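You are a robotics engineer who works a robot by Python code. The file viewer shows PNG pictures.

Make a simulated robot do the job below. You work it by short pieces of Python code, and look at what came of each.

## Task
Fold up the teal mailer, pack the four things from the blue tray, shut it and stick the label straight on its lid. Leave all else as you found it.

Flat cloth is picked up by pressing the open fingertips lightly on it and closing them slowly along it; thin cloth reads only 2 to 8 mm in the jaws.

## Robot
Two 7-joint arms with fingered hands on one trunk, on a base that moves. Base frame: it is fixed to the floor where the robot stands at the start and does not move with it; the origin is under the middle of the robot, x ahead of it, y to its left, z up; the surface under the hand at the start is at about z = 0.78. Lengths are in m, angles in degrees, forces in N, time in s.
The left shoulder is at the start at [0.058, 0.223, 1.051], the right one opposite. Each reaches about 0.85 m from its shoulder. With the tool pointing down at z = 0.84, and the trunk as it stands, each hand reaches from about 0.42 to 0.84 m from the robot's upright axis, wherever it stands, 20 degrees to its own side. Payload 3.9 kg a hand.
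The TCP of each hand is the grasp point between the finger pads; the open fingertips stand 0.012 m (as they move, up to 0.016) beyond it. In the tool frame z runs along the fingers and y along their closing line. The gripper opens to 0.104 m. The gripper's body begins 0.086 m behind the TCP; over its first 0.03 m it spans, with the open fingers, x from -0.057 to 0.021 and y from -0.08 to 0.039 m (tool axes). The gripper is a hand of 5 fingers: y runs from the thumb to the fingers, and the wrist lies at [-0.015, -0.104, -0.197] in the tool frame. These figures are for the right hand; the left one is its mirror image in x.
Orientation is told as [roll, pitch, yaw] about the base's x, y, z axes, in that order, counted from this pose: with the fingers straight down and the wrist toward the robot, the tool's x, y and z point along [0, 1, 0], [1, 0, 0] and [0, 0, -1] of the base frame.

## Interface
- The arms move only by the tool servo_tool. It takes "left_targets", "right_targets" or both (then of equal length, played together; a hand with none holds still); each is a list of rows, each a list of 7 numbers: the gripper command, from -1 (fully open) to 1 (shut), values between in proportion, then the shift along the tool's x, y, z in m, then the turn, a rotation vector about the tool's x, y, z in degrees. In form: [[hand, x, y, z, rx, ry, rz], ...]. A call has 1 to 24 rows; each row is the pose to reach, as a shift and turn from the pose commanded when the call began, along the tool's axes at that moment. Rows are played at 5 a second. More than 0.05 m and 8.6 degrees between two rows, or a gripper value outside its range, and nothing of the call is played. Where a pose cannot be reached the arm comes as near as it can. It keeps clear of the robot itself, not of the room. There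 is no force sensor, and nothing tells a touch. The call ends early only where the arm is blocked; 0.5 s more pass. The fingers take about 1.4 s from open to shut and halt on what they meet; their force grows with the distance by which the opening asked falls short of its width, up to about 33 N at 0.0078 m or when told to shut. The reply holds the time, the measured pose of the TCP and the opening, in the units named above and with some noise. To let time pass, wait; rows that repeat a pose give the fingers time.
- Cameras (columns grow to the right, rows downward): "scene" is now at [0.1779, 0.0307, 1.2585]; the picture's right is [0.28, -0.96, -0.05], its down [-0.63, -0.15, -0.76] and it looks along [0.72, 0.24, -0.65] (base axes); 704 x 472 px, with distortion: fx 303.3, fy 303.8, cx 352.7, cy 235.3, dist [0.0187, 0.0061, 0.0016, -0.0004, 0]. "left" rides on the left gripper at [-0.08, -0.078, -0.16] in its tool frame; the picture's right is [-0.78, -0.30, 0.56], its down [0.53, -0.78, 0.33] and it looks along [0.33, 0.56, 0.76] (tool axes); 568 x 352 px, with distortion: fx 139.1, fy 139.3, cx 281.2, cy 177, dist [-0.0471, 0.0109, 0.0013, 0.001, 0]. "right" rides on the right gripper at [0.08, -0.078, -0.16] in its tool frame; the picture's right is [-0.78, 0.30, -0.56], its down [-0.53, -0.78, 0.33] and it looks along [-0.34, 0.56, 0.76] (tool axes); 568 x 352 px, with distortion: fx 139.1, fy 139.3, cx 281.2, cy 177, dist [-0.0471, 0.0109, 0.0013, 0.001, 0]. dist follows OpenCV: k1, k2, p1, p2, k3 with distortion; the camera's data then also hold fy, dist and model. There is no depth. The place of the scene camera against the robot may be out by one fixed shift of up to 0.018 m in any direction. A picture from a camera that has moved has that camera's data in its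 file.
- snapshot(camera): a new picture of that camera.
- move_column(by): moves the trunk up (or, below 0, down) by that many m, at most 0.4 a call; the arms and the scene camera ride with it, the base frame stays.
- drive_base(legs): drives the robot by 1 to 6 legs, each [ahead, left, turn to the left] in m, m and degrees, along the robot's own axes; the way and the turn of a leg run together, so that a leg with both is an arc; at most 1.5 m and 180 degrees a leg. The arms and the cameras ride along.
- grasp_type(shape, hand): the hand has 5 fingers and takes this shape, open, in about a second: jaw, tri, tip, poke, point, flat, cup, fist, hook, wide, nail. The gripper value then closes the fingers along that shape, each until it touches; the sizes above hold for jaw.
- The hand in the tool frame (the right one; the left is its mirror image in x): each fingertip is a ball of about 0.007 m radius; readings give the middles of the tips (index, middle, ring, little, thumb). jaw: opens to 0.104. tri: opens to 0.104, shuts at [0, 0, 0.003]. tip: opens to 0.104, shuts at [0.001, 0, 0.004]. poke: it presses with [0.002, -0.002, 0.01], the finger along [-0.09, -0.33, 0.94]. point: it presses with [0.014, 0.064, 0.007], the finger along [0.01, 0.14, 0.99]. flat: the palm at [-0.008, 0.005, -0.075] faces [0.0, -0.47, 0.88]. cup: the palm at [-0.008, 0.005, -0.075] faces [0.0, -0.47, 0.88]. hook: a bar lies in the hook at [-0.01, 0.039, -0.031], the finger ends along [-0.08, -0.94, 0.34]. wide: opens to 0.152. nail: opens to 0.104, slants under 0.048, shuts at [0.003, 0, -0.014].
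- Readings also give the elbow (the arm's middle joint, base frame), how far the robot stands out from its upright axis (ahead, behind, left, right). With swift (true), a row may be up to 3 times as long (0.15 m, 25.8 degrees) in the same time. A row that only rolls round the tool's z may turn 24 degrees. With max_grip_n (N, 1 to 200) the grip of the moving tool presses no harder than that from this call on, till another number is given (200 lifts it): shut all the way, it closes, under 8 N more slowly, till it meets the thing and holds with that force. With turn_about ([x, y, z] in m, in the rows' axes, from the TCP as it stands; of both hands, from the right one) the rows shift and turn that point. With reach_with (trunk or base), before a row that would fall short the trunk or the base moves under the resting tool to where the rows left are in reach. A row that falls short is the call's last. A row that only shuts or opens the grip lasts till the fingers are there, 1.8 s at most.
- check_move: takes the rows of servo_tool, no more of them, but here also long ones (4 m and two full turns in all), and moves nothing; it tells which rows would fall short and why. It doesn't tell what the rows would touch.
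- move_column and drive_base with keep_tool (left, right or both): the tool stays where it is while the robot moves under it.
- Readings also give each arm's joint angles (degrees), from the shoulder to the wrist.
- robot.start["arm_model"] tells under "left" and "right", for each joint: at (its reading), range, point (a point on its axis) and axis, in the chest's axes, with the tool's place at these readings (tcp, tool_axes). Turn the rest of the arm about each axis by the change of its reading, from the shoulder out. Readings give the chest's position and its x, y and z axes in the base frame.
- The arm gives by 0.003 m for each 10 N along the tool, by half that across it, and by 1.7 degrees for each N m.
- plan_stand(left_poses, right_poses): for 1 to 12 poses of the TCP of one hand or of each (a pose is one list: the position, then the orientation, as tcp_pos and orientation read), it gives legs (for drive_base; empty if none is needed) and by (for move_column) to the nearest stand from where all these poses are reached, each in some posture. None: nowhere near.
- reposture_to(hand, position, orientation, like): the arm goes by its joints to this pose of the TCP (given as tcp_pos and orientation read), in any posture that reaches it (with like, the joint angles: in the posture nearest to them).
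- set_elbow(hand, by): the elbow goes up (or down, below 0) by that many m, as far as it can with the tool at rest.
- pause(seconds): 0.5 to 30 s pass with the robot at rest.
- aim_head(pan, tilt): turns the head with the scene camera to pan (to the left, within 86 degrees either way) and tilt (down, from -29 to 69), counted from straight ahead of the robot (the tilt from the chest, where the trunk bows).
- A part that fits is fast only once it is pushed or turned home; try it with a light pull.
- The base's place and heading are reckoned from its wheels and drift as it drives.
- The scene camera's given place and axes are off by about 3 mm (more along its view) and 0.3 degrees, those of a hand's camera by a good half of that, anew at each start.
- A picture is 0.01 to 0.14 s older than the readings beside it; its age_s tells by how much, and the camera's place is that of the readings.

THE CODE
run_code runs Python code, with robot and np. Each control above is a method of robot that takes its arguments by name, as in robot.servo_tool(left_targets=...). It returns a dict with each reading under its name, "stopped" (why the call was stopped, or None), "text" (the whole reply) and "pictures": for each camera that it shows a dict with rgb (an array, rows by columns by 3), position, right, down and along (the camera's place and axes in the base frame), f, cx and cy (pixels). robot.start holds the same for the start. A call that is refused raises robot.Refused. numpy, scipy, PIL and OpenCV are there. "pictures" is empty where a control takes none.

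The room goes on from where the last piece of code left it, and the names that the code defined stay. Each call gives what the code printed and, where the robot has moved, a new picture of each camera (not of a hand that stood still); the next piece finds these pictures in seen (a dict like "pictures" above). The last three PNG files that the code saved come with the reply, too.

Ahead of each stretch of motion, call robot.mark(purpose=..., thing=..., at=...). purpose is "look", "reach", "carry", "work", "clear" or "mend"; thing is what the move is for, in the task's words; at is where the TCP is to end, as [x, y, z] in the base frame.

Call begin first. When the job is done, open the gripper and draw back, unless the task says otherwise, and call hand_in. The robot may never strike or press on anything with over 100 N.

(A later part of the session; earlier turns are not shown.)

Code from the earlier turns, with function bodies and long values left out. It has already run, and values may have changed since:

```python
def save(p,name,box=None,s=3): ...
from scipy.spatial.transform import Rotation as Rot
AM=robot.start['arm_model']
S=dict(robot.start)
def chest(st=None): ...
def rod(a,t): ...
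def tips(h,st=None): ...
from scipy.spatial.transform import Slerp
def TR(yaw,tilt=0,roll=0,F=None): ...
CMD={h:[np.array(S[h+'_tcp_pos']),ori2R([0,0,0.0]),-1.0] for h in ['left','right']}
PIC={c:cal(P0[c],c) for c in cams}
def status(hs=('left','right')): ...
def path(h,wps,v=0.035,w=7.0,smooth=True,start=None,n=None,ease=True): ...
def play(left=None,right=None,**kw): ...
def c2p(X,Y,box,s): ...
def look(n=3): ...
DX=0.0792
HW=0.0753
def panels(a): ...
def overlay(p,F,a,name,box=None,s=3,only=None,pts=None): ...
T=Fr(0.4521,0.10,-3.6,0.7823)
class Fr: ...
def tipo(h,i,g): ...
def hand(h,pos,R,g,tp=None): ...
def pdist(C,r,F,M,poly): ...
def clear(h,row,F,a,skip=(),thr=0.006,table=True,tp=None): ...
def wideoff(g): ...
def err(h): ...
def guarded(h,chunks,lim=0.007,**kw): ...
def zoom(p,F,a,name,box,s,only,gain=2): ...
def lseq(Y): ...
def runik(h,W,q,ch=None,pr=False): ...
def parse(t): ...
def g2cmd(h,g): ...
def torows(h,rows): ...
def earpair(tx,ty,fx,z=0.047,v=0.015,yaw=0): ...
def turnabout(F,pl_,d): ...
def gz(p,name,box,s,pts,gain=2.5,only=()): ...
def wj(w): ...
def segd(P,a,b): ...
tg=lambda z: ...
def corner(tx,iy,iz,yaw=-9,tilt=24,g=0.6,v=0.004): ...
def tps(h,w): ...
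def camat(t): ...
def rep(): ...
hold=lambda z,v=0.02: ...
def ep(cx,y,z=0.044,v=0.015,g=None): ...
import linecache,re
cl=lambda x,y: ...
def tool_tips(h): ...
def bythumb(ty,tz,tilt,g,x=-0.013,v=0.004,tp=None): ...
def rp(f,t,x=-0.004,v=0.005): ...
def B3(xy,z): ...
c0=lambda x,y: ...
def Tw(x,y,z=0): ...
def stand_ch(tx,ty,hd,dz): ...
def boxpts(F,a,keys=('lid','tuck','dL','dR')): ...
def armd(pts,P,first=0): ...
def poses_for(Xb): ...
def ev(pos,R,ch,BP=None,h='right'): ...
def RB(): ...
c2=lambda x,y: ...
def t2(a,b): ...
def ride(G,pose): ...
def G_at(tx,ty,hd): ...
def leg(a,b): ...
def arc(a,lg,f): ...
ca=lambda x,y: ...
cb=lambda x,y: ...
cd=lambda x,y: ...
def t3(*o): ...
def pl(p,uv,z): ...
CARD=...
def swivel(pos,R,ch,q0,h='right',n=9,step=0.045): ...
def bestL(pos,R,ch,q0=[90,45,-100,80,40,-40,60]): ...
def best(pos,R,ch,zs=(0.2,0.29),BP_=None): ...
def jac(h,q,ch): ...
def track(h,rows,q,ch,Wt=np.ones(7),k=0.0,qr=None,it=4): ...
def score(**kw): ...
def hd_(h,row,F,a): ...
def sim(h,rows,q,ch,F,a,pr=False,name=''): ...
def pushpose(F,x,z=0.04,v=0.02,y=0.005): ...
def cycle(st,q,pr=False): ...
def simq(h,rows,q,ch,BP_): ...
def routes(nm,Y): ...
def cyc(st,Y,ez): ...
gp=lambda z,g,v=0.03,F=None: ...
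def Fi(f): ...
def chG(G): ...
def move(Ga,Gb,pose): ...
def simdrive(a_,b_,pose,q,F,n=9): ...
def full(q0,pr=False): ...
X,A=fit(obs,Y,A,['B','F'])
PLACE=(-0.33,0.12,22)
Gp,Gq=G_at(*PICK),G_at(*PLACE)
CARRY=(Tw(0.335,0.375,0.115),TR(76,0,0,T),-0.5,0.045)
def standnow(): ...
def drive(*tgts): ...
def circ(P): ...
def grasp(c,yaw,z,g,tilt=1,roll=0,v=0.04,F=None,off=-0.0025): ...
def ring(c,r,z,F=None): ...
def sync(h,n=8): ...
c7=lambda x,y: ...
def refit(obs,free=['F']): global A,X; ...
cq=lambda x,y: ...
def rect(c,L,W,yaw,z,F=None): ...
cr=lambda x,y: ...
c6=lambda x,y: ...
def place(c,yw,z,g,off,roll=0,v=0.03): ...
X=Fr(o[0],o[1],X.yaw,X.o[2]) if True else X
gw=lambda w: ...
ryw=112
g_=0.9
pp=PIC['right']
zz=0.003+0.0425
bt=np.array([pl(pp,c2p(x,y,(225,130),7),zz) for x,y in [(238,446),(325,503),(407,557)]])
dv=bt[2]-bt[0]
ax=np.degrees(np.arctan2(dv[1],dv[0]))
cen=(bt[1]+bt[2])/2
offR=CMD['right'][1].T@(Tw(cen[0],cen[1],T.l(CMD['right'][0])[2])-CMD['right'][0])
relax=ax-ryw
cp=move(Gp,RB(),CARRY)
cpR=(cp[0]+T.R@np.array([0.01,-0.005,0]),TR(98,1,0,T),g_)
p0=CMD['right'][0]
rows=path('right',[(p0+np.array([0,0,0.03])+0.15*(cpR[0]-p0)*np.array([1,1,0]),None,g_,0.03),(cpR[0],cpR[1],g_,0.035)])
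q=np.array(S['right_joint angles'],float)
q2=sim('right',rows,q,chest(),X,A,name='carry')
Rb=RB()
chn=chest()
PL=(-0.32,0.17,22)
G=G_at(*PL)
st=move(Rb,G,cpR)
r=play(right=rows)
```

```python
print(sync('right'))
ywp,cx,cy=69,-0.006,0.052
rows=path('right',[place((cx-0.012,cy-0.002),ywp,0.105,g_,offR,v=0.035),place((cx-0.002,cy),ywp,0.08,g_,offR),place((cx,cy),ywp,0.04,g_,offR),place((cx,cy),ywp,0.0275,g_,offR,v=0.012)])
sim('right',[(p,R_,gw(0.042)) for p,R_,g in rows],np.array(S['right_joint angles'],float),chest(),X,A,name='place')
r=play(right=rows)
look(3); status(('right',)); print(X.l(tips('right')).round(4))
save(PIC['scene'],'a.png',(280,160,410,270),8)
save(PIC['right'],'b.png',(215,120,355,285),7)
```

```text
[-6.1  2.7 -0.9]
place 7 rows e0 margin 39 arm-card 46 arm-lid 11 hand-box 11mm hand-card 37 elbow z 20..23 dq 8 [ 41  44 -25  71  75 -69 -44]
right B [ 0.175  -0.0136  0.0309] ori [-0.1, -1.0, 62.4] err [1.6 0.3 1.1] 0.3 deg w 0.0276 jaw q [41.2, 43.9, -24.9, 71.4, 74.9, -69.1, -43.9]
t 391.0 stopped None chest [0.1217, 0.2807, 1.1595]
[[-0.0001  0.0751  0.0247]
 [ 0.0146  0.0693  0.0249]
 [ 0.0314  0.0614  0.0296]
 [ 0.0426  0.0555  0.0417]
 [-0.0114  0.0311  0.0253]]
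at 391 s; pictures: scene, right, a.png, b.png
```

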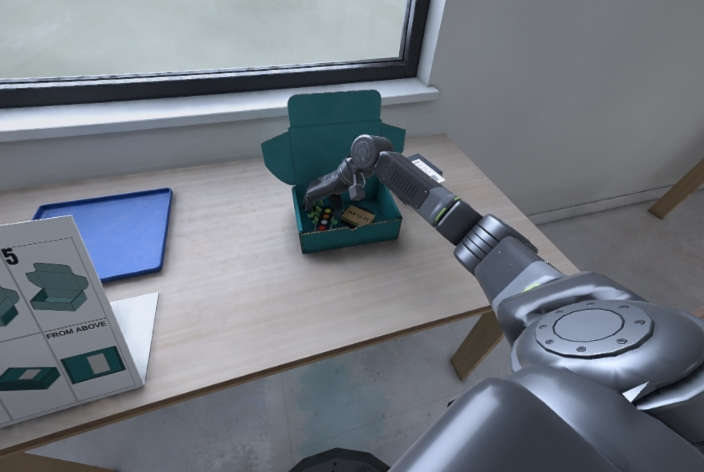

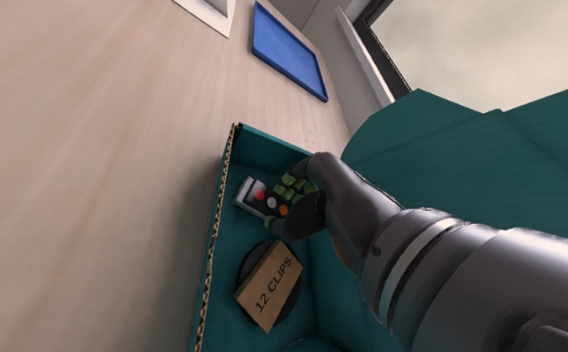

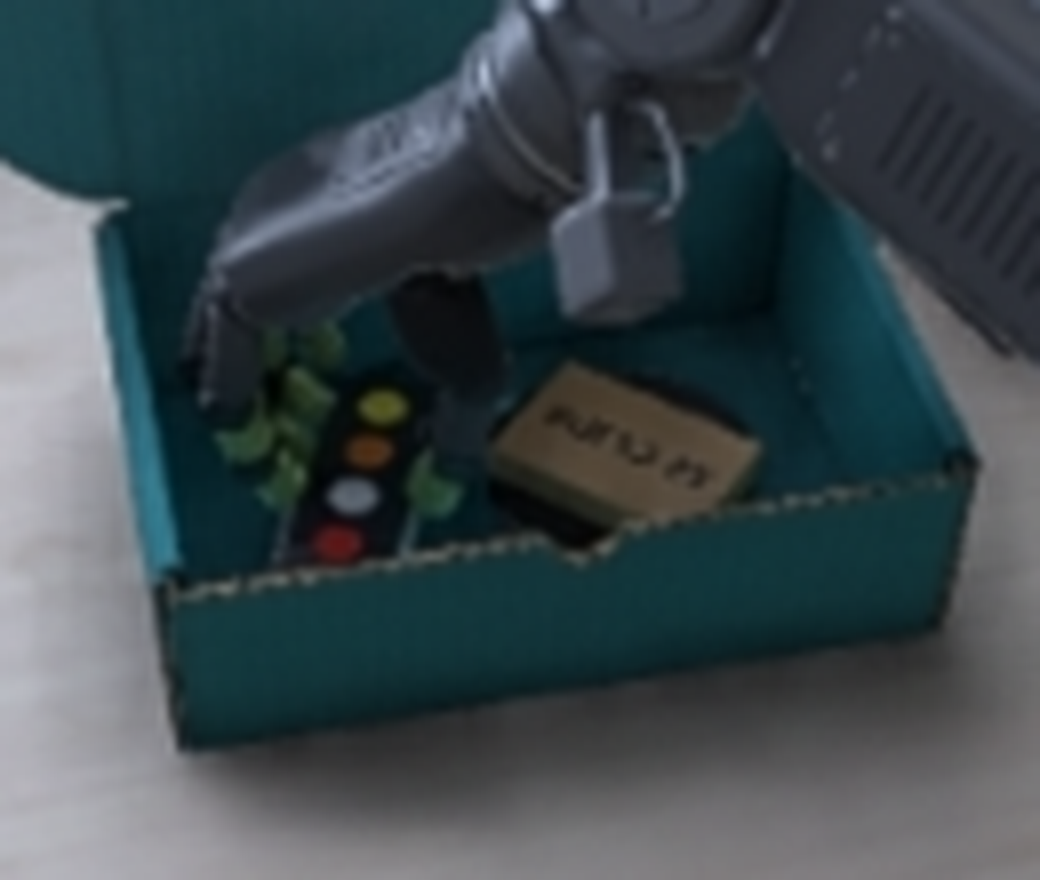

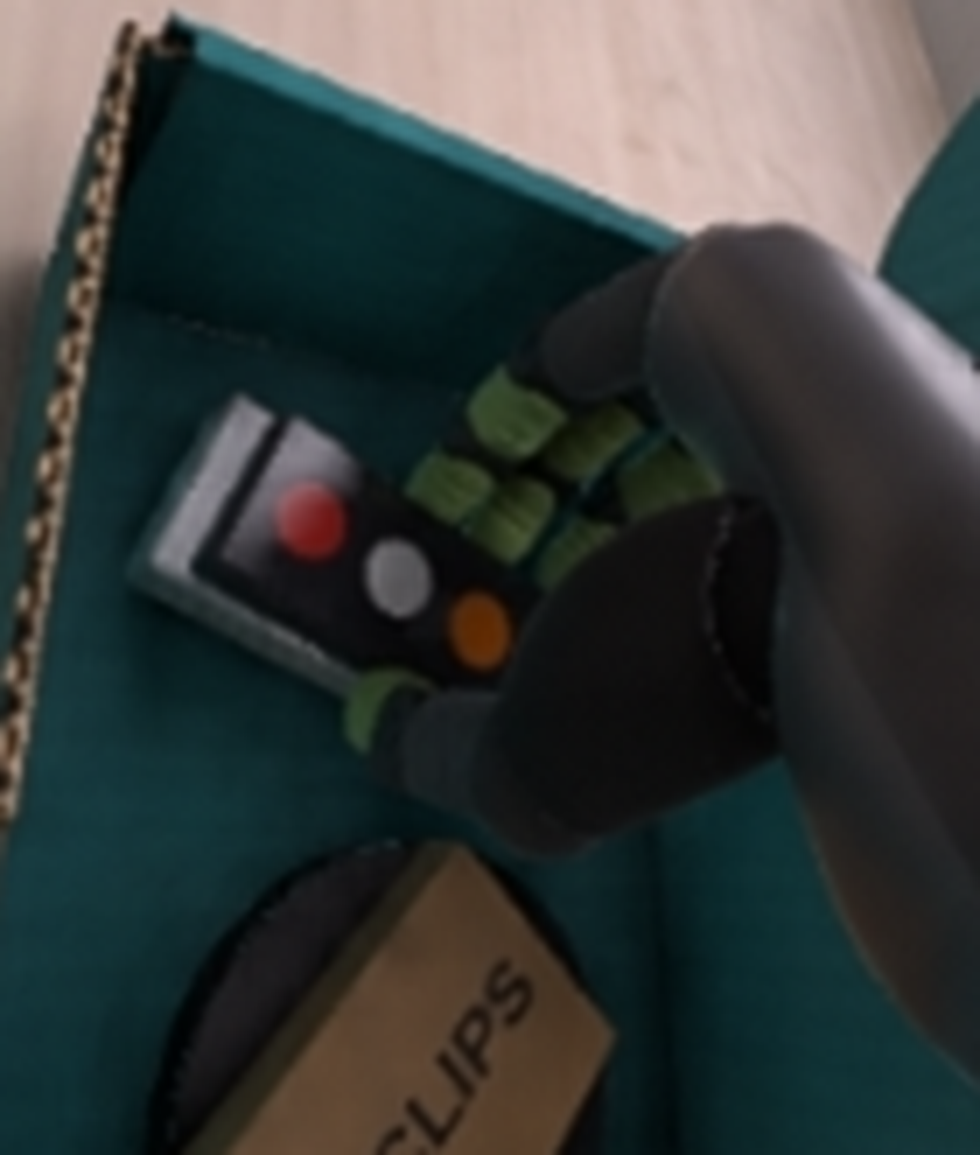

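```python
MIR=np.diag([1,-1,1.]); MX=np.diag([-1,1,1.])
def mirror(row,F=None):
    F=F or X; return (F.w(MIR@F.l(row[0])),F.R@MIR@F.R.T@row[1]@MX)+tuple(row[2:])
def Rx_(d): return rod(np.array([1.,0,0]),np.radians(d))
def Rz_(d): return rod(np.array([0,0,1.]),np.radians(d))
def HS(psi,th,rho=0):
    """right hand 'handshake' in box frame: pointing psi inward, th down"""
    ps,t=np.radians(psi),np.radians(th); z=np.array([np.cos(t)*np.cos(ps),np.cos(t)*np.sin(ps),-np.sin(t)]); y=np.array([np.sin(ps),-np.cos(ps),0]); return np.array([np.cross(y,z),y,z]).T@Rz_(rho)
def angs(Rl):
    z=Rl[:,2]; psi=np.degrees(np.arctan2(z[1],z[0])); th=np.degrees(-np.arcsin(z[2])); D=HS(psi,th).T@Rl; return np.array([psi,th,np.degrees(np.arctan2(D[1,0],D[0,0]))])
def Aa(**k): a=dict(A); a.update(k); return a
def ppt(a,k,p): M=panels(a)[k][0]; return M[:3,:3]@np.array(p)+M[:3,3]
def flap_pinch(al,lid,s,d,th,m,g,v=0.02):
    a=Aa(dR=al,dL=al,lid=lid); M=panels(a)['dR'][0][:3,:3]; t=np.radians(th)
    y=M@np.array([0,0,-1.]); z=M@np.array([-np.sin(t),np.cos(t),0]); Rl=np.array([np.cross(y,z),y,z]).T@Rx_(m)
    p=ppt(a,'dR',(0.1545+s,-(0.109+d),-0.0015))-Rl@np.array([0,0,0.003])
    return (X.w(p),X.R@Rl,g,v),a
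def flap_tip(al,lid,s,d,Rl,g,v=0.02,gap=0.0,i=0):
    a=Aa(dR=al,dL=al,lid=lid); p=ppt(a,'dR',(0.1545+s,-(0.109+d),-0.003-0.0068-gap))-Rl@tipo('right',i,g)
    return (X.w(p),X.R@Rl,g,v),a
# dispenser and label as a point cloud
def quad(c,n=9): 
    c=np.array(c); u=np.linspace(0,1,n); return np.array([(1-a)*(1-b)*c[0]+a*(1-b)*c[1]+a*b*c[2]+(1-a)*b*c[3] for a in u for b in u])
DISP=np.concatenate([T.w(quad([(0.345,-0.211,z),(0.375,-0.325,z),(0.474,-0.298,z),(0.443,-0.185,z)])) for z in (0.01,0.03,0.05,0.068)]+[T.w(quad([(0.317,-0.24,0.07),(0.336,-0.314,0.07),(0.444,-0.285,0.074),(0.429,-0.211,0.072)]))])
def dd(h,row): C,r_,L=hand(h,*row[:3]); return (np.linalg.norm(C[:,None]-DISP[None],axis=2)-r_[:,None]).min()
def clr(h,row,a,thr=0.012,tipskip=True):
    C,r_,L=hand(h,*row[:3]); out=[]
    for k,(M,poly) in panels(a).items():
        if k.startswith('slot') or k[0] in 'ei' or k=='base': continue
        d_,Q=pdist(C,r_,X,M,poly); seen_={}
        for i in np.argsort(d_):
            if d_[i]>thr: break
            nm=re.sub(r'[\d.]+','',L[i])
            if nm not in seen_: seen_[nm]='%s %.0f'%(L[i],d_[i]*1000)
        if seen_: out.append(k+':'+','.join(seen_.values()))
    return out
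import re
s0,d0=0.115,0.040
for al,m in ((10,-15),(10,15),(40,0),(70,-20),(70,20)):
    row,a=flap_pinch(al,1.5,s0,d0,20,m,gw(0.004)); print(al,m,angs(X.R.T@row[1]).round(),X.l(row[0]).round(3),clr('right',row,a,0.006))
```

```text
10 -15 [65. 21. -2.] [ 0.086 -0.151  0.19 ] ['dR:ring1.00 0,idx1.00 0,th1.00 1,lit1.00 1,mid1.00 1']
10 15 [97. 19.  9.] [ 0.087 -0.151  0.19 ] ['dR:idx1.00 -0,th1.00 1,mid1.00 1,ring1.00 2']
40 0 [51. 22.  3.] [ 0.066 -0.142  0.191] ['dR:idx1.00 1,th1.00 1,mid1.00 1,ring1.00 1,lit1.00 4']
70 -20 [-1. 22. -7.] [ 0.053 -0.123  0.192] ['dR:ring1.00 -0,lit1.00 0,idx1.00 0,th1.00 0,mid1.00 1']
70 20 [42. 22. 10.] [ 0.054 -0.125  0.192] ['dR:th0.78 -1,idx1.00 -0,mid1.00 1,ring1.00 2']
at 391 s; pictures: none, as the robot has not moved
```

```python
for (psi,th,rho,w_) in ((45,25,10,0.05),(48,35,10,0.05),(55,35,10,0.05),(55,35,-10,0.05),(55,30,-20,0.05),(60,30,-20,0.06),(65,30,-30,0.06),(55,35,25,0.05)):
    print(psi,th,rho,w_)
    for lid in (1.5,30,62):
        row,a=flap_tip(100,lid,0.117,0.036,HS(psi,th,rho),gw(w_)); print('   ',lid,tps('right',row)[[0,4]].round(3).tolist(),clr('right',row,a,0.016),'disp %.0f'%(dd('right',row)*1000))
```

```text
45 25 10 0.05
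    1.5 [[0.057, -0.111, 0.193], [0.012, -0.064, 0.198]] ['dR:idx1.00 -0,mid1.00 4,ring1.00 11'] disp 98
    30 [[0.003, -0.111, 0.164], [-0.042, -0.064, 0.17]] ['dR:idx1.00 -0,mid1.00 5,ring1.00 13'] disp 99
    62 [[-0.032, -0.111, 0.107], [-0.077, -0.064, 0.112]] ['oR:ring1.00 -3,lit1.00 3,mid1.00 11', 'sR:ring1.00 -5,lit1.00 5,mid1.00 8', 'dR:idx1.00 -0,mid1.00 6,ring1.00 14'] disp 99
48 35 10 0.05
    1.5 [[0.057, -0.111, 0.193], [0.01, -0.066, 0.198]] ['dR:idx1.00 -0,mid1.00 6,ring1.00 16'] disp 104
    30 [[0.003, -0.111, 0.164], [-0.043, -0.066, 0.169]] ['dR:idx1.00 -0,mid1.00 7'] disp 103
    62 [[-0.032, -0.111, 0.107], [-0.079, -0.066, 0.112]] ['oR:ring1.00 1,lit1.00 10,mid1.00 12', 'sR:ring1.00 0,mid1.00 10,lit1.00 11', 'dR:idx1.00 -0,mid1.00 8'] disp 99
55 35 10 0.05
    1.5 [[0.057, -0.111, 0.193], [0.005, -0.072, 0.198]] ['dR:idx1.00 -0,mid1.00 7'] disp 102
    30 [[0.003, -0.111, 0.164], [-0.049, -0.072, 0.169]] ['dR:idx1.00 -0,mid1.00 8'] disp 98
    62 [[-0.032, -0.111, 0.107], [-0.084, -0.072, 0.112]] ['oR:ring1.00 2,mid1.00 12,lit1.00 14', 'sR:ring1.00 2,mid1.00 10,lit1.00 15', 'dR:idx1.00 -0,mid1.00 9'] disp 95
55 35 -10 0.05
    1.5 [[0.057, -0.111, 0.193], [-0.001, -0.084, 0.179]] ['dR:idx1.00 -0,mid1.00 9'] disp 97
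    30 [[0.003, -0.111, 0.164], [-0.054, -0.084, 0.151]] ['dR:idx1.00 -0,mid1.00 11'] disp 86
    62 [[-0.032, -0.111, 0.107], [-0.09, -0.084, 0.093]] ['F:th1.00 12', 'oR:ring1.00 7,mid1.00 12', 'sR:ring1.00 7,mid1.00 10', 'dR:idx1.00 -0,mid1.00 11'] disp 79
55 30 -20 0.05
    1.5 [[0.057, -0.111, 0.193], [-0.0, -0.089, 0.169]] ['dR:idx1.00 -0,mid1.00 9'] disp 94
    30 [[0.003, -0.111, 0.164], [-0.053, -0.089, 0.141]] ['dR:idx1.00 -0,mid1.00 10'] disp 80
    62 [[-0.032, -0.111, 0.107], [-0.089, -0.089, 0.083]] ['F:th1.00 2', 'oR:ring1.00 7,mid1.00 12', 'sR:ring1.00 8,mid1.00 10', 'dR:idx1.00 -0,mid1.00 11'] disp 71
60 30 -20 0.06
    1.5 [[0.057, -0.111, 0.193], [-0.011, -0.091, 0.166]] ['dR:idx1.00 -0,mid1.00 9'] disp 93
    30 [[0.003, -0.111, 0.164], [-0.064, -0.091, 0.138]] ['dR:idx1.00 -0,mid1.00 10'] disp 78
    62 [[-0.032, -0.111, 0.107], [-0.1, -0.091, 0.08]] ['F:th1.00 5', 'oR:ring1.00 7,mid1.00 12', 'sR:ring1.00 8,mid1.00 10', 'dR:idx1.00 -0,mid1.00 11'] disp 68
65 30 -30 0.06
    1.5 [[0.057, -0.111, 0.193], [-0.009, -0.105, 0.156]] ['dR:idx1.00 -0,mid1.00 8'] disp 95
    30 [[0.003, -0.111, 0.164], [-0.062, -0.105, 0.128]] ['dR:idx1.00 -0,mid1.00 10'] disp 76
    62 [[-0.032, -0.111, 0.107], [-0.098, -0.105, 0.07]] ['F:th1.00 2', 'oR:ring1.00 9,mid1.00 13,th0.94 15', 'sR:ring1.00 9,mid1.00 11', 'dR:idx1.00 -0,mid1.00 11'] disp 57
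55 35 25 0.05
    1.5 [[0.057, -0.111, 0.193], [0.013, -0.066, 0.212]] ['dR:idx1.00 -0,mid1.00 5,ring1.00 13'] disp 109
    30 [[0.003, -0.111, 0.164], [-0.04, -0.066, 0.183]] ['dR:idx1.00 -0,mid1.00 6,ring1.00 14'] disp 107
    62 [[-0.032, -0.111, 0.107], [-0.076, -0.066, 0.126]] ['F:lit1.00 16', 'tuck:th0.22 14', 'oR:ring1.00 2,lit1.00 7,mid1.00 13', 'sR:ring1.00 1,lit1.00 7,mid1.00 11', 'dR:idx1.00 -0,mid1.00 6,ring1.00 14'] disp 100
at 391 s; pictures: none, as the robot has not moved
```

```python
def flapplan(s0=0.117,d0=0.042,lid0=1.5,lidE=60,alE=102,fin=(60,38,-5),wE=0.05):
    P1=[]
    for al in (10,14,20,27,35,44,53,62,70):
        m=np.interp(al,[10,70],[-15,18]); P1.append(flap_pinch(al,lid0,s0,d0,20,m,1.0))
    row,a=P1[-1]; M=panels(a)['dR'][0]; Rl=X.R.T@row[1]; c=M[:3,:3].T@(X.l(row[0])+Rl@tipo('right',0,gw(0.004))-M[:3,3]); s,d=c[0]-0.1545,-c[1]-0.109
    Rrel=M[:3,:3].T@Rl; Rf=HS(*fin); sl=Slerp([0,1],Rot.from_matrix([Rl,Rf])); P2=[];P3=[]
    st=[(77,lid0,0.0,0.012),(84,lid0,0.08,0.022),(91,lid0,0.18,0.034),(97,lid0,0.3,0.044),(alE,lid0,0.42,wE)]
    n3=11; u=np.linspace(0,1,n3+1)[1:]; ss=u*u*(3-2*u)*0.5+u*0.5
    st3=[(alE,lid0+(lidE-lid0)*k,min(1,0.42+0.58*k*1.4),wE) for k in ss]
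    for j,(al,lid,f,w_) in enumerate(st+st3):
        a=Aa(dR=al,dL=al,lid=lid); M=panels(a)['dR'][0][:3,:3]; Rl=sl(f).as_matrix(); Rr=M.T@Rl; om=Rot.from_matrix(Rr@Rrel.T).as_rotvec(); Rrel=Rr
        dv=0.007*np.cross(om,np.array([0,0,-1.])); s+=dv[0]; d+=-dv[1]
        (P2 if j<len(st) else P3).append(flap_tip(al,lid,s,d,Rl,gw(w_)))
    return P1,P2,P3,(s,d)
P1,P2,P3,sd=flapplan(); print(sd)
for row,a in P1+P2+P3:
    rr=(row[0],row[1],min(row[2],gw(0.004))); print(round(a['dR']),round(a['lid']),X.l(row[0]).round(3),angs(X.R.T@row[1]).round(),clr('right',rr,a,0.008))
```

```text
(np.float64(0.1247691358912868), np.float64(0.029067826306207432))
10 2 [ 0.085 -0.153  0.192] [65. 21. -2.] ['dR:ring1.00 0,idx1.00 0,th1.00 1,mid1.00 1,lit1.00 2']
14 2 [ 0.082 -0.152  0.192] [64. 21. -1.] ['dR:idx1.00 0,ring1.00 1,th1.00 1,mid1.00 1,lit1.00 3']
20 2 [ 0.078 -0.151  0.193] [61. 22.  0.] ['dR:idx1.00 1,ring1.00 1,th1.00 1,mid1.00 1,lit1.00 3']
27 2 [ 0.073 -0.149  0.193] [58. 22.  1.] ['dR:idx1.00 1,th1.00 1,ring1.00 1,mid1.00 2,lit1.00 3']
35 2 [ 0.068 -0.146  0.193] [55. 22.  3.] ['dR:idx1.00 1,th1.00 1,ring1.00 1,mid1.00 1,lit1.00 4']
44 2 [ 0.063 -0.142  0.194] [51. 22.  4.] ['dR:idx1.00 0,th1.00 1,mid1.00 1,ring1.00 2,lit1.00 5']
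53 2 [ 0.058 -0.137  0.194] [47. 22.  6.] ['dR:idx1.00 0,th1.00 1,mid1.00 1,ring1.00 2,lit1.00 6']
62 2 [ 0.055 -0.131  0.194] [43. 22.  8.] ['dR:idx1.00 0,th1.00 1,mid1.00 1,ring1.00 2,lit1.00 7']
70 2 [ 0.052 -0.125  0.194] [40. 22.  9.] ['dR:th0.78 -0,idx1.00 -0,mid1.00 1,ring1.00 2,lit1.00 7']
77 2 [ 0.048 -0.118  0.195] [40. 22.  9.] ['dR:idx1.00 -0,mid1.00 1,th0.78 3,ring1.00 4']
84 2 [ 0.044 -0.11   0.195] [42. 23.  8.] ['dR:idx1.00 -0,mid1.00 2,ring1.00 7,th0.83 7']
91 2 [ 0.04  -0.103  0.196] [44. 24.  6.] ['dR:idx1.00 -0,mid1.00 4']
97 2 [ 0.036 -0.097  0.196] [46. 26.  4.] ['dR:idx1.00 -0,mid1.00 5']
102 2 [ 0.034 -0.094  0.196] [49. 28.  3.] ['dR:idx1.00 -0,mid1.00 6']
102 5 [ 0.027 -0.094  0.194] [49. 29.  2.] ['dR:idx1.00 -0,mid1.00 7']
102 9 [ 0.017 -0.095  0.191] [51. 30.  1.] ['dR:idx1.00 -0,mid1.00 7']
102 15 [ 0.005 -0.096  0.187] [52. 31. -0.] ['dR:idx1.00 -0']
102 21 [-0.007 -0.098  0.18 ] [54. 33. -1.] ['dR:idx1.00 -0']
102 27 [-0.02  -0.099  0.173] [56. 34. -2.] ['dR:idx1.00 -0']
102 34 [-0.031 -0.101  0.163] [57. 36. -3.] ['dR:idx1.00 -0']
102 41 [-0.042 -0.102  0.153] [59. 37. -5.] ['dR:idx1.00 -0']
102 47 [-0.05  -0.103  0.142] [60. 38. -5.] ['dR:idx1.00 -0']
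102 52 [-0.057 -0.103  0.132] [60. 38. -5.] ['dR:idx1.00 -0']
102 57 [-0.062 -0.103  0.123] [60. 38. -5.] ['dR:idx1.00 -0']
102 60 [-0.065 -0.103  0.116] [60. 38. -5.] ['dR:idx1.00 -0']
at 391 s; pictures: none, as the robot has not moved
```

```python
P1,P2,P3,sd=flapplan(s0=0.114,d0=0.045); print(sd)
def prepinch():
    row,a=P1[0]; o=gw(0.05)
    return [(row[0]+X.R@np.array([-0.012,-0.075,0.022]),row[1],o,0.04),(row[0]+X.R@np.array([-0.004,-0.035,0.012]),row[1],o,0.03),(row[0]+X.R@np.array([-0.003,0,0]),row[1],o,0.018)]
liftR=(X.w((-0.085,0.05,0.165)),TR(60,12,0,X),gw(0.05),0.045)
qR=np.array(S['right_joint angles'],float); qL=np.array(S['left_joint angles'],float); print(sync('left'))
p0=CMD['right'][0]
outrows=path('right',[(p0+np.array([0,0,0.06]),None,gw(0.043),0.035),(X.w((-0.03,0.05,0.12)),TR(65,5,0,X),gw(0.045),0.04),liftR],start=(p0,CMD['right'][1],gw(0.043)))
qR1=sim('right',outrows,qR,chest(),X,A,name='out')
Rb=RB(); chn=chest(); ptsL=jac('left',qL,chn)[2]
def simboth(CS,dz=0,pr=False):
    G=G_at(*CS); ch=chG(G); ch=(ch[0]+np.array([0,0,dz]),ch[1]); res={}
    for h,st,q in (('right',move(Rb,G,liftR[:3]),qR1),('left',move(Rb,G,CMD['left']),qL)):
        st=(st[0]+np.array([0,0,dz]),)+tuple(st[1:])
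        mi=(lambda r:r) if h=='right' else mirror
        ap=path(h,[mi(w) for w in prepinch()],start=st,w=7.5)
        print(h,'start',X.l(st[0]).round(3))
        q1=sim(h,ap,q,ch,X,A,pr=pr,name=' approach')
        q2=sim(h,[mi(r) for r,a in P1+P2+P3],q1,ch,X,Aa(dL=90,dR=90,lid=30),pr=False,name=' fold')
        res[h]=q2
    return res
for CS in ((-0.27,-0.02,-3.25),(-0.25,-0.04,0),(-0.31,-0.02,-3.25)):
    print(CS); simboth(CS)
```

```text
(np.float64(0.12176913589128685), np.float64(0.03206782630620745))
[-5.   2.3 -1.2]
out 6 rows e0 margin 36 arm-card 47 arm-lid 11 hand-box 12mm hand-card 35 elbow z 20..23 dq 11 [ 25  60  -9 108  79 -64 -14]
(-0.27, -0.02, -3.25)
right start [-0.114 -0.36   0.165]
 approach 16 rows e0 margin 38 arm-card 69 arm-lid 17 hand-box 8mm hand-card 60 elbow z 13..22 dq 7 [ 39  15 -14  83  43 -43  57]
 fold 25 rows e0 margin 15 arm-card 57 arm-lid 12 hand-box -9mm hand-card 51 elbow z 7..13 dq 8 [ 16  10 -19 114   8 -60  70]
left start [-0.166  0.226  0.175]
 approach 16 rows e0 margin 11 arm-card 5 arm-lid 17 hand-box 8mm hand-card 2 elbow z 24..37 dq 23 [ 66  48 -72  80  56 -11  93]
 fold 25 rows e0 margin 28 arm-card 8 arm-lid 12 hand-box -9mm hand-card 10 elbow z 17..28 dq 9 [ 37  50 -52 115  12 -46 113]
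(-0.25, -0.04, 0)
right start [-0.075 -0.351  0.165]
 approach 16 rows e0 margin 37 arm-card 69 arm-lid 17 hand-box 8mm hand-card 60 elbow z 11..22 dq 7 [ 33  17 -11  92  37 -45  63]
 fold 25 rows e0 margin 14 arm-card 57 arm-lid 12 hand-box -9mm hand-card 51 elbow z 6..11 dq 8 [ 12   9 -19 120   3 -62  72]
left start [-0.16   0.231  0.175]
 approach 16 rows e0 margin 11 arm-card 5 arm-lid 17 hand-box 8mm hand-card 2 elbow z 24..39 dq 26 [ 67  48 -74  82  63 -10  87]
 fold 25 rows e0 margin 27 arm-card 8 arm-lid 12 hand-box -9mm hand-card 10 elbow z 17..28 dq 10 [ 36  50 -51 117  14 -45 110]
(-0.31, -0.02, -3.25)
right start [-0.154 -0.362  0.165]
 approach 16 rows e0 margin 36 arm-card 69 arm-lid 17 hand-box 8mm hand-card 60 elbow z 15..22 dq 6 [ 46  13 -16  71  47 -39  51]
 fold 25 rows e0 margin 14 arm-card 57 arm-lid 12 hand-box -9mm hand-card 51 elbow z 8..16 dq 9 [ 22   9 -19 106  10 -58  68]
left start [-0.206  0.224  0.175]
 approach 16 rows e0 margin 11 arm-card 5 arm-lid 17 hand-box 8mm hand-card 2 elbow z 24..39 dq 30 [  84   43 -101   68   68    3   98]
 fold 25 rows e0 margin 37 arm-card 9 arm-lid 12 hand-box -9mm hand-card 10 elbow z 18..34 dq 21 [ 43  47 -54 107  16 -43 110]
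at 391 s; pictures: none, as the robot has not moved
```

```python
def prepinch():
    row,a=P1[0]; o=gw(0.05); c=X.l(row[0]); Rl=angs(X.R.T@row[1])
    return [(X.w(c+np.array([-0.07,-0.045,0.012])),X.R@HS(48,24,-8),o,0.04),(X.w(c+np.array([-0.012,-0.04,0.008])),X.R@HS(60,22,-3),o,0.03),(X.w(c+np.array([-0.003,-0.02,0.003])),row[1],o,0.02),(row[0]+X.R@np.array([-0.003,0,0]),row[1],o,0.015)]
for w in path('right',prepinch()[1:],start=prepinch()[0],n=12): print(X.l(w[0]).round(3),clr('right',w,A,0.02),'%.0f'%(hd_('left',mirror(w),X,A)[1]*1000))
```

```text
[ 0.021 -0.2    0.201] [] 86
[ 0.033 -0.199  0.2  ] [] 79
[ 0.045 -0.198  0.199] [] 73
[ 0.057 -0.197  0.198] [] 70
[ 0.069 -0.196  0.197] [] 69
[ 0.075 -0.191  0.196] [] 72
[ 0.078 -0.184  0.194] ['dR:idx1.00 15,mid1.00 20'] 76
[ 0.081 -0.177  0.192] ['dR:idx1.00 12,mid1.00 15'] 82
[ 0.082 -0.171  0.191] ['dR:idx1.00 11,mid1.00 12,ring1.00 16'] 87
[ 0.082 -0.165  0.19 ] ['dR:idx0.94 10,mid1.00 10,ring1.00 12'] 92
[ 0.082 -0.159  0.19 ] ['dR:ring1.00 9,idx0.89 9,mid0.94 9,lit1.00 18'] 97
[ 0.082 -0.156  0.189] ['dR:ring1.00 8,idx0.89 9,mid0.89 9,lit1.00 16'] 100
at 391 s; pictures: none, as the robot has not moved
```

```python
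sw=swivel(CMD['left'][0],CMD['left'][1],chest(),qL,h='left')
for q,e,pts in sw: print(q.round().astype(int),'elbow',Rb.l(pts[3]).round(3))
CS=(-0.27,-0.02,-3.25)
qL0=qL.copy()
for q,e,pts in sw:
    if pts[3][2]<1.05:
        qL=q; print('--- elbow z',pts[3][2].round(3)); G=G_at(*CS); ch=chG(G); st=move(Rb,G,CMD['left'])
        ap=path('left',[mirror(w) for w in prepinch()],start=st,w=7.5); q1=sim('left',ap,q,ch,X,A,name=' approach'); q2=sim('left',[mirror(r) for r,a in P1+P2+P3],q1,ch,X,Aa(dL=90,dR=90,lid=30),name=' fold')
qL=qL0
```

```text
[-20  18  11 134  34 -14 -11] elbow [-0.082  0.327  0.863]
[-20  21   9 134  19 -12   5] elbow [-0.083  0.345  0.87 ]
[-21  24   7 134   5 -11  21] elbow [-0.082  0.361  0.877]
[-21  27   6 134 -10 -11  37] elbow [-0.081  0.375  0.884]
[-21  30   5 134 -24 -12  53] elbow [-0.079  0.391  0.893]
[-22  34   3 134 -39 -15  69] elbow [-0.076  0.409  0.904]
[-22  40   0 134 -51 -19  85] elbow [-0.068  0.435  0.923]
[-21  49  -6 134 -61 -27  98] elbow [-0.052  0.47   0.953]
[-18  60 -14 134 -65 -37 108] elbow [-0.024  0.504  0.994]
[-10  69 -26 134 -66 -47 115] elbow [0.007 0.526 1.032]
[  2  75 -41 134 -66 -54 118] elbow [0.031 0.536 1.059]
[ 16  78 -57 134 -66 -58 121] elbow [0.048 0.54  1.076]
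[ 30  79 -73 134 -66 -61 122] elbow [0.061 0.541 1.089]
[ 45  79 -89 134 -65 -64 124] elbow [0.072 0.541 1.099]
[  60   79 -105  134  -65  -66  125] elbow [0.083 0.541 1.11 ]
[  75   78 -121  134  -64  -70  127] elbow [0.096 0.54  1.121]
[  89   75 -137  134  -64  -74  129] elbow [0.113 0.536 1.136]
--- elbow z 0.863
 approach 16 rows e0 margin 11 arm-card 13 arm-lid 17 hand-box 8mm hand-card 7 elbow z 5..13 dq 10 [ 41  -2  21  80  39 -63  25]
 fold 25 rows e13 margin 2 arm-card 16 arm-lid 12 hand-box -9mm hand-card 10 elbow z 6..13 dq 7 [ 13  -7   7 116  18 -67  36]
--- elbow z 0.87
 approach 16 rows e0 margin 11 arm-card 12 arm-lid 17 hand-box 8mm hand-card 7 elbow z 5..13 dq 10 [ 39   5  12  80  44 -58  32]
 fold 25 rows e0 margin 5 arm-card 15 arm-lid 12 hand-box -9mm hand-card 10 elbow z 6..13 dq 8 [ 13  -2   4 116  19 -66  41]
--- elbow z 0.877
 approach 16 rows e0 margin 11 arm-card 12 arm-lid 17 hand-box 8mm hand-card 7 elbow z 7..13 dq 10 [ 38  13   1  80  50 -51  40]
 fold 25 rows e0 margin 15 arm-card 14 arm-lid 12 hand-box -9mm hand-card 10 elbow z 6..13 dq 8 [ 13  10  -5 116  20 -61  54]
--- elbow z 0.884
 approach 16 rows e0 margin 11 arm-card 10 arm-lid 17 hand-box 8mm hand-card 7 elbow z 8..15 dq 11 [ 39  23 -11  80  56 -43  48]
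 fold 25 rows e0 margin 25 arm-card 12 arm-lid 12 hand-box -9mm hand-card 10 elbow z 8..14 dq 9 [ 15  22 -14 116  20 -57  69]
--- elbow z 0.893
 approach 16 rows e0 margin 11 arm-card 8 arm-lid 17 hand-box 8mm hand-card 7 elbow z 11..17 dq 14 [ 42  32 -25  80  61 -34  57]
 fold 25 rows e0 margin 28 arm-card 10 arm-lid 12 hand-box -9mm hand-card 10 elbow z 10..17 dq 9 [ 19  32 -24 116  19 -53  82]
--- elbow z 0.904
 approach 16 rows e0 margin 11 arm-card 7 arm-lid 17 hand-box 8mm hand-card 7 elbow z 12..21 dq 17 [ 48  39 -39  80  63 -26  66]
 fold 25 rows e0 margin 28 arm-card 8 arm-lid 12 hand-box -9mm hand-card 10 elbow z 12..20 dq 10 [ 24  40 -33 115  17 -50  94]
--- elbow z 0.923
 approach 16 rows e0 margin 11 arm-card 7 arm-lid 17 hand-box 8mm hand-card 7 elbow z 14..24 dq 19 [ 53  44 -50  80  64 -20  73]
 fold 25 rows e0 margin 28 arm-card 8 arm-lid 12 hand-box -9mm hand-card 10 elbow z 14..23 dq 10 [ 28  44 -40 115  15 -48 101]
--- elbow z 0.953
 approach 16 rows e0 margin 11 arm-card 7 arm-lid 17 hand-box 8mm hand-card 7 elbow z 17..26 dq 19 [ 57  46 -58  80  63 -17  79]
 fold 25 rows e0 margin 28 arm-card 8 arm-lid 12 hand-box -9mm hand-card 10 elbow z 15..25 dq 10 [ 31  46 -44 115  14 -48 105]
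--- elbow z 0.994
 approach 16 rows e0 margin 11 arm-card 7 arm-lid 17 hand-box 8mm hand-card 7 elbow z 19..27 dq 19 [ 61  47 -63  80  61 -14  84]
 fold 25 rows e0 margin 28 arm-card 8 arm-lid 12 hand-box -9mm hand-card 10 elbow z 16..26 dq 10 [ 33  48 -47 115  13 -47 108]
--- elbow z 1.032
 approach 16 rows e0 margin 11 arm-card 7 arm-lid 17 hand-box 8mm hand-card 7 elbow z 20..29 dq 19 [ 64  48 -68  80  58 -12  89]
 fold 25 rows e0 margin 28 arm-card 8 arm-lid 12 hand-box -9mm hand-card 10 elbow z 16..27 dq 9 [ 35  49 -50 115  13 -47 111]
at 391 s; pictures: none, as the robot has not moved
```

```python
def brace_pose(psi,th,rho,w_,y=0.085,z=0.058,i=0,a=None,gap=0.0):
    """as a right hand at the right back corner; mirror it for the left"""
    a=a or A; Rl=HS(psi,th,rho); g=gw(w_); M=panels(a)['B'][0]; n=M[:3,:3]@np.array([0,0,-1.])
    p=ppt(a,'B',(DX+z,-y,-0.003-0.007-gap))-Rl@tipo('right',i,g)
    tp=np.array([p+Rl@tipo('right',j,g) for j in range(4)]); dist=(tp-ppt(a,'B',(DX+z,0,-0.010-gap)))@n
    p=p-n*dist.min()
    return (X.w(p),X.R@Rl,g,0.02),dist.argmin()
aC=Aa(dL=89,dR=89,lid=55); res=[]
for psi in (50,60,70,80):
  for th in (30,45,60):
    for rho in (-10,10,30,50):
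      for w_ in (0.004,0.02,0.04):
        row,i=brace_pose(psi,th,rho,w_,y=0.07,z=0.068,a=aC)
        C,r_,L=hand('right',*row[:3]); keep=np.array([not(l[:2]!='th' and l[-4:] in('1.00','0.94','0.89','0.83')) for l in L])
        m=min(pdist(C[keep],r_[keep],X,M,poly)[0].min() for k,(M,poly) in panels(aC).items() if k in('B','lid','dR','oR','sR','tuck'))
        wr=X.l(row[0]+row[1]@np.array([-0.015,-0.104,-0.197]))
        res.append((round(m*1000,1),psi,th,rho,w_,int(i),wr.round(3).tolist()))
res.sort(reverse=True)
for r_ in res[:25]: print(r_)
```

```text
(np.float64(3.7), 80, 60, 30, 0.004, 3, [0.004, -0.117, 0.256])
(np.float64(1.1), 80, 45, 30, 0.004, 3, [-0.006, -0.164, 0.232])
(np.float64(0.6), 70, 60, 30, 0.004, 3, [0.004, -0.096, 0.256])
(np.float64(0.0), 70, 45, 30, 0.004, 3, [-0.014, -0.141, 0.232])
(np.float64(-0.2), 80, 60, 50, 0.004, 3, [0.041, -0.091, 0.273])
(np.float64(-0.2), 80, 45, 50, 0.004, 3, [0.03, -0.144, 0.256])
(np.float64(-0.4), 80, 30, 50, 0.004, 3, [0.02, -0.19, 0.226])
(np.float64(-0.9), 70, 60, 30, 0.02, 3, [-0.0, -0.09, 0.258])
(np.float64(-1.2), 70, 30, 30, 0.004, 3, [-0.031, -0.178, 0.197])
(np.float64(-1.3), 80, 60, 50, 0.02, 3, [0.037, -0.085, 0.275])
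(np.float64(-1.5), 80, 45, 50, 0.02, 3, [0.027, -0.138, 0.26])
(np.float64(-1.6), 70, 45, 30, 0.02, 3, [-0.019, -0.136, 0.235])
(np.float64(-1.9), 80, 30, 50, 0.02, 3, [0.017, -0.186, 0.231])
(np.float64(-2.0), 80, 60, 50, 0.04, 3, [0.033, -0.077, 0.279])
(np.float64(-2.3), 80, 30, 30, 0.004, 3, [-0.015, -0.204, 0.197])
(np.float64(-3.2), 70, 30, 30, 0.02, 3, [-0.036, -0.174, 0.2])
(np.float64(-3.7), 80, 45, 50, 0.04, 3, [0.022, -0.132, 0.265])
(np.float64(-3.9), 80, 30, 50, 0.04, 3, [0.012, -0.181, 0.238])
(np.float64(-4.0), 50, 60, 10, 0.004, 3, [-0.024, -0.074, 0.236])
(np.float64(-4.1), 70, 60, 50, 0.004, 3, [0.043, -0.075, 0.272])
(np.float64(-4.2), 70, 60, 50, 0.02, 3, [0.041, -0.068, 0.275])
(np.float64(-4.3), 70, 60, 50, 0.04, 3, [0.038, -0.059, 0.279])
(np.float64(-4.3), 60, 60, 30, 0.004, 3, [0.007, -0.074, 0.255])
(np.float64(-4.8), 80, 60, 30, 0.02, 3, [-0.001, -0.113, 0.258])
(np.float64(-5.0), 70, 45, 30, 0.04, 3, [-0.025, -0.129, 0.238])
at 391 s; pictures: none, as the robot has not moved
```

```python
def tuck_pinch(be,lid,b,y,tilt,g,v=0.02,yaw=0):
    a=Aa(dR=89,dL=89,lid=lid,tuck=be); Rl=TR(yaw,tilt,0); p=ppt(a,'tuck',(0.3085+b,y,-0.0015))-Rl@np.array([0,0,0.003])
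    return (X.w(p),X.R@Rl,g,v),a
def tuck_tip(be,lid,b,y,tilt,g,v=0.02,gap=0,yaw=0):
    a=Aa(dR=89,dL=89,lid=lid,tuck=be); Rl=TR(yaw,tilt,0); t=(tipo('right',0,g)+tipo('right',1,g))/2; t[0]=0
    p=ppt(a,'tuck',(0.3085+b,y,-0.003-0.0068-gap))-Rl@t
    return (X.w(p),X.R@Rl,g,v),a
def tuckplan(lid0=57,b0=0.052,y=0.02):
    ph=lid0+A['B']-90; Q1=[];Q2=[]
    for be in (0,6,14,23,32,41):
        tilt=np.interp(be,[0,41],[ph+15,min(ph+41-19,78)]); Q1.append(tuck_pinch(be,lid0,b0,y,tilt,1.0))
    b=b0-0.003; mis=ph+41-tilt
    for be,lid,tl,w_ in ((49,lid0,tilt-1,0.013),(57,lid0,tilt-3,0.024),(66,lid0,tilt-5,0.034),(75,lid0,tilt-8,0.042),(84,lid0,tilt-11,0.048),(92,lid0+1,62,0.052),(99,lid0+3,59,0.055),(103,64,57,0.055),(104,68,56,0.055),(103,72,55,0.055),(100,76,55,0.055)):
        m2=lid+A['B']-90+be-tl; b-=0.007*np.radians(m2-mis); mis=m2; Q2.append(tuck_tip(be,lid,b,y,tl,gw(w_)))
    return Q1,Q2,b
Q1,Q2,bE=tuckplan(); print(bE)
for row,a in Q1+Q2:
    rr=(row[0],row[1],min(row[2],gw(0.004))); wr=X.l(row[0]+row[1]@np.array([-0.015,-0.104,-0.197]))
    print(a['tuck'],a['lid'],'tip',ppt(a,'tuck',(0.377,0,-0.003)).round(3)[[0,2]],'fing',tps('right',rr)[1].round(3)[[0,2]],'wrist',wr.round(3)[[0,2]],clr('right',rr,a,0.012))
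print('front wall top inner',ppt(A,'F',(-DX-HW,0,0)).round(4))
def bracew(yaw=60,tilt=10,y=0.06,z=0.058,gap=0.0,v=0.02):
    Rl=TR(yaw,tilt,0); g=gw(0.004); a=Aa(dR=89,dL=89,lid=57); p=np.array([0.11,-y,z])
    for k in range(3):
        C,r_,L=hand('right',X.w(p),X.R@Rl,g); d_=min(pdist(C,r_,X,*panels(a)[kk])[0].min() for kk in('B','lid')); p[0]-=d_-gap
    return (X.w(p),X.R@Rl,g,v)
for yw_,tl in ((50,0),(60,10),(70,10),(70,20),(80,25)):
    b_=bracew(yw_,tl); print(yw_,tl,X.l(b_[0]).round(3),clr('right',b_,Aa(dR=89,dL=89,lid=57),0.006))
```

```text
0.03717324642822803
0 57 tip [-0.088  0.213] fing [-0.071  0.21 ] wrist [-0.3    0.185] ['tuck:lit1.00 -1,ring1.00 0,idx1.00 0,th1.00 1,mid1.00 1']
6 57 tip [-0.092  0.207] fing [-0.074  0.206] wrist [-0.303  0.176] ['tuck:lit1.00 0,idx1.00 1,ring1.00 1,th1.00 1,mid1.00 1']
14 57 tip [-0.097  0.199] fing [-0.078  0.2  ] wrist [-0.306  0.164] ['tuck:idx1.00 1,th1.00 1,ring1.00 1,mid1.00 2,lit1.00 2']
23 57 tip [-0.101  0.189] fing [-0.081  0.192] wrist [-0.308  0.151] ['tuck:idx1.00 0,th1.00 1,mid1.00 1,ring1.00 2,lit1.00 4']
32 57 tip [-0.103  0.178] fing [-0.083  0.184] wrist [-0.309  0.137] ['tuck:idx1.00 0,th1.00 1,mid1.00 1,ring1.00 2,lit1.00 6']
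41 57 tip [-0.104  0.167] fing [-0.083  0.176] wrist [-0.308  0.123] ['tuck:idx1.00 -0,th0.89 -0,mid1.00 1,ring1.00 2,lit1.00 8']
49 57 tip [-0.103  0.158] fing [-0.083  0.169] wrist [-0.31   0.115] ['tuck:idx1.00 -1,mid1.00 0,ring1.00 2,th0.89 5,lit1.00 9']
57 57 tip [-0.1    0.149] fing [-0.082  0.162] wrist [-0.312  0.112] ['tuck:idx1.00 -0,mid1.00 0,ring1.00 3,lit1.00 12']
66 57 tip [-0.096  0.139] fing [-0.079  0.156] wrist [-0.313  0.108] ['tuck:idx1.00 -0,mid1.00 -0,ring1.00 3']
75 57 tip [-0.091  0.129] fing [-0.075  0.15 ] wrist [-0.313  0.111] ['tuck:mid1.00 -0,idx1.00 -0,ring1.00 3']
84 57 tip [-0.084  0.121] fing [-0.07   0.145] wrist [-0.311  0.116] ['F:th1.00 12', 'tuck:mid1.00 -0,idx1.00 -0,ring1.00 4']
92 58 tip [-0.078  0.112] fing [-0.067  0.138] wrist [-0.309  0.111] ['F:th1.00 5', 'tuck:mid1.00 -0,idx1.00 0,ring1.00 4']
99 60 tip [-0.072  0.102] fing [-0.065  0.131] wrist [-0.309  0.115] ['F:th1.00 6', 'tuck:mid1.00 -0,idx1.00 0,ring1.00 3']
103 64 tip [-0.069  0.089] fing [-0.066  0.12 ] wrist [-0.31   0.113] ['F:th1.00 10', 'tuck:mid1.00 -1,idx1.00 0,ring1.00 3']
104 68 tip [-0.068  0.078] fing [-0.068  0.109] wrist [-0.312  0.107] ['tuck:mid1.00 -1,idx1.00 0,ring1.00 3']
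103 72 tip [-0.069  0.067] fing [-0.07   0.099] wrist [-0.315  0.101] ['tuck:mid1.00 -1,idx1.00 0,ring1.00 3']
100 76 tip [-0.072  0.057] fing [-0.073  0.089] wrist [-0.318  0.091] ['tuck:mid1.00 -1,idx1.00 0,ring1.00 3']
front wall top inner [-0.0858  0.      0.0738]
50 0 [ 0.109 -0.06   0.058] ['B:th0.78 0', 'lid:th0.78 0']
60 10 [ 0.109 -0.06   0.058] ['B:th0.72 0', 'lid:th0.72 0']
70 10 [ 0.105 -0.06   0.058] ['B:th0.72 0', 'lid:th0.72 0']
70 20 [ 0.108 -0.06   0.058] ['B:th0.67 0', 'lid:th0.67 0']
80 25 [ 0.104 -0.06   0.058] ['B:th0.67 0,idx0.83 4', 'lid:th0.61 0,idx0.78 4']
at 391 s; pictures: none, as the robot has not moved
```

```python
def armtab(pts):
    P=np.concatenate([np.linspace(pts[i],pts[i+1],8) for i in range(len(pts)-1)]); Q=T.l(P); return np.hypot(np.maximum(-Q[:,0],0),np.maximum(Q[:,2]+0.003,0)).min()
def sim2(h,rows,q,ch,a,name=''):
    o=track(h,rows,q,ch); rg=np.array(AM[h]['range']); Q=np.array([x[0] for x in o]); BP_=boxpts(X,a)
    print('%-16s %2d rows e%.0f margin %.0f arm-card %.0f arm-table %.0f arm-lid %.0f hand-card %.0f hand-disp %.0f dq %.0f'%(h[0]+' '+name,len(rows),max(x[1] for x in o)*1000,np.minimum(Q-rg[:,0],rg[:,1]-Q).min(),min(armd(x[2],CARD) for x in o)*100,min(armtab(x[2]) for x in o)*100,min(armd(x[2],BP_) for x in o)*100,min(hd_(h,r,X,a)[1] for r in rows[::2])*100,min(dd(h,r) for r in rows[::2])*100,np.abs(np.diff(np.r_[[q],Q],axis=0)).max()),Q[-1].round().astype(int),'elbow',T.l(o[-1][2][3]).round(2))
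    return Q[-1]
def offflap():
    row,a=P3[-1]; c=X.l(row[0])
    return [(X.w(c+np.array([0,-0.012,0.0])),row[1],row[2],0.006),(X.w(c+np.array([-0.004,-0.04,0.012])),row[1],row[2],0.02),(X.w(c+np.array([-0.02,-0.085,0.035])),row[1],row[2],0.03)]
def tobrace(): 
    b_=bracew(62,10); c=X.l(b_[0])
    return [(X.w((0.04,-0.17,0.165)),TR(62,22,25,X),gw(0.02),0.04),(X.w(c+np.array([0.014,-0.03,0.075])),b_[1],b_[2],0.035),(X.w(c+np.array([0.012,0,0.0])),b_[1],b_[2],0.025),(b_[0],b_[1],b_[2],0.008)]
def totuck():
    row=Q1[0][0]; c=X.l(row[0]); dr=np.array([-np.sin(np.radians(55)),0,np.cos(np.radians(55))])
    return [(X.w((-0.165,-0.12,0.22)),TR(25,62,30,X),gw(0.05),0.04),(X.w(c+0.055*dr+np.array([0,-0.02,0])),row[1],gw(0.05),0.04),(row[0],row[1],gw(0.05),0.02)]
def full(CS,dz,qL_):
    G=G_at(*CS); ch=chG(G); ch=(ch[0]+np.array([0,0,dz]),ch[1]); aM=Aa(dL=90,dR=90,lid=30); aC=Aa(dL=89,dR=89,lid=57)
    for h,st,q in (('right',move(Rb,G,liftR[:3]),qR1),('left',move(Rb,G,CMD['left']),qL_)):
        st=(st[0]+np.array([0,0,dz]),)+tuple(st[1:]); mi=(lambda r:r) if h=='right' else mirror
        q=sim2(h,path(h,[mi(w) for w in prepinch()],start=st,w=7.5),q,ch,A,'approach')
        q=sim2(h,[mi(r) for r,a in P1+P2+P3],q,ch,aM,'fold')
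        rows=path(h,[mi(w) for w in offflap()+(totuck() if h=='right' else tobrace())],start=mi(P3[-1][0]),w=7.5)
        q=sim2(h,rows,q,ch,aC,'transfer')
        if h=='right': q=sim2(h,[r for r,a in Q1+Q2],q,ch,aC,'tuck')
qLlow=[q for q,e,pts in sw if abs(pts[3][2]-0.884)<0.002][0]
for CS,dz in (((-0.26,-0.05,0),0),((-0.26,-0.05,0),0.05),((-0.25,-0.08,3),0)):
    print(CS,dz); full(CS,dz,qLlow)
```

```text
(-0.26, -0.05, 0) 0
r approach       18 rows e0 margin 29 arm-card 69 arm-table 12 arm-lid 17 hand-card 60 hand-disp 8 dq 11 [ 34  12  -9  90  35 -47  59] elbow [-0.06 -0.34  0.11]
r fold           25 rows e0 margin 9 arm-card 57 arm-table 12 arm-lid 12 hand-card 51 hand-disp 8 dq 8 [ 12   4 -17 118   2 -62  67] elbow [-0.17 -0.29  0.06]
r transfer       26 rows e121 margin 2 arm-card 49 arm-table 10 arm-lid 14 hand-card 30 hand-disp 7 dq 17 [-12 -21 -16 107 -40   5 -10] elbow [-0.3  -0.15  0.08]
r tuck           17 rows e120 margin 2 arm-card 41 arm-table 7 arm-lid 20 hand-card 29 hand-disp 21 dq 10 [ -4 -21 -31  92  75  32 -99] elbow [-0.26 -0.15  0.07]
l approach       16 rows e0 margin 11 arm-card 10 arm-table 14 arm-lid 17 hand-card 7 hand-disp 33 dq 12 [ 41  25 -15  78  63 -42  45] elbow [-0.04  0.31  0.15]
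l fold           25 rows e0 margin 29 arm-card 12 arm-table 12 arm-lid 12 hand-card 10 hand-disp 28 dq 9 [ 16  27 -17 115  25 -54  70] elbow [-0.15  0.32  0.09]
l transfer       27 rows e49 margin 7 arm-card 5 arm-table 14 arm-lid 8 hand-card 2 hand-disp 19 dq 23 [ 70   9 -46  29  86 -63 -65] elbow [0.06 0.21 0.26]
(-0.26, -0.05, 0) 0.05
r approach       18 rows e0 margin 26 arm-card 69 arm-table 16 arm-lid 17 hand-card 60 hand-disp 8 dq 11 [ 31  11  -8  85  38 -40  53] elbow [-0.07 -0.33  0.15]
r fold           25 rows e0 margin 3 arm-card 57 arm-table 16 arm-lid 12 hand-card 51 hand-disp 8 dq 9 [  7   0 -13 112   2 -53  60] elbow [-0.2  -0.27  0.1 ]
r transfer       26 rows e102 margin 2 arm-card 49 arm-table 12 arm-lid 14 hand-card 30 hand-disp 7 dq 13 [-10 -21 -16  99  -2  13 -42] elbow [-0.29 -0.15  0.13]
r tuck           17 rows e96 margin 2 arm-card 41 arm-table 9 arm-lid 18 hand-card 29 hand-disp 21 dq 8 [ -3 -21 -28  83  61  32 -82] elbow [-0.26 -0.15  0.12]
l approach       16 rows e0 margin 11 arm-card 10 arm-table 18 arm-lid 17 hand-card 7 hand-disp 33 dq 16 [ 39  28 -22  73  71 -32  39] elbow [-0.05  0.32  0.2 ]
l fold           25 rows e0 margin 30 arm-card 12 arm-table 16 arm-lid 12 hand-card 10 hand-disp 28 dq 11 [ 13  29 -21 109  23 -44  71] elbow [-0.17  0.32  0.14]
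l transfer       27 rows e66 margin 20 arm-card 5 arm-table 18 arm-lid 6 hand-card 2 hand-disp 19 dq 21 [ 66   9 -52  29  93 -59 -69] elbow [0.05 0.21 0.29]
(-0.25, -0.08, 3) 0
r approach       18 rows e0 margin 25 arm-card 69 arm-table 11 arm-lid 17 hand-card 60 hand-disp 8 dq 11 [ 31  10  -7  96  29 -48  63] elbow [-0.05 -0.35  0.1 ]
r fold           25 rows e0 margin 6 arm-card 57 arm-table 11 arm-lid 12 hand-card 51 hand-disp 8 dq 8 [  9   0 -17 120  -4 -63  68] elbow [-0.17 -0.29  0.05]
r transfer       26 rows e137 margin 2 arm-card 50 arm-table 9 arm-lid 14 hand-card 30 hand-disp 7 dq 17 [-15 -21 -17 106 -28   9 -25] elbow [-0.3  -0.18  0.08]
r tuck           17 rows e129 margin 2 arm-card 41 arm-table 8 arm-lid 20 hand-card 29 hand-disp 21 dq 11 [ -2 -20 -35  90  76  39 -99] elbow [-0.24 -0.18  0.07]
l approach       16 rows e0 margin 11 arm-card 11 arm-table 16 arm-lid 17 hand-card 7 hand-disp 33 dq 12 [ 43  27 -19  76  70 -41  41] elbow [-0.05  0.3   0.16]
l fold           25 rows e0 margin 30 arm-card 13 arm-table 13 arm-lid 12 hand-card 10 hand-disp 28 dq 9 [ 18  33 -21 114  30 -50  72] elbow [-0.16  0.32  0.11]
l transfer       27 rows e51 margin 19 arm-card 6 arm-table 16 arm-lid 8 hand-card 2 hand-disp 19 dq 21 [ 70   9 -48  29  88 -65 -67] elbow [0.06 0.19 0.26]
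at 391 s; pictures: none, as the robot has not moved
```

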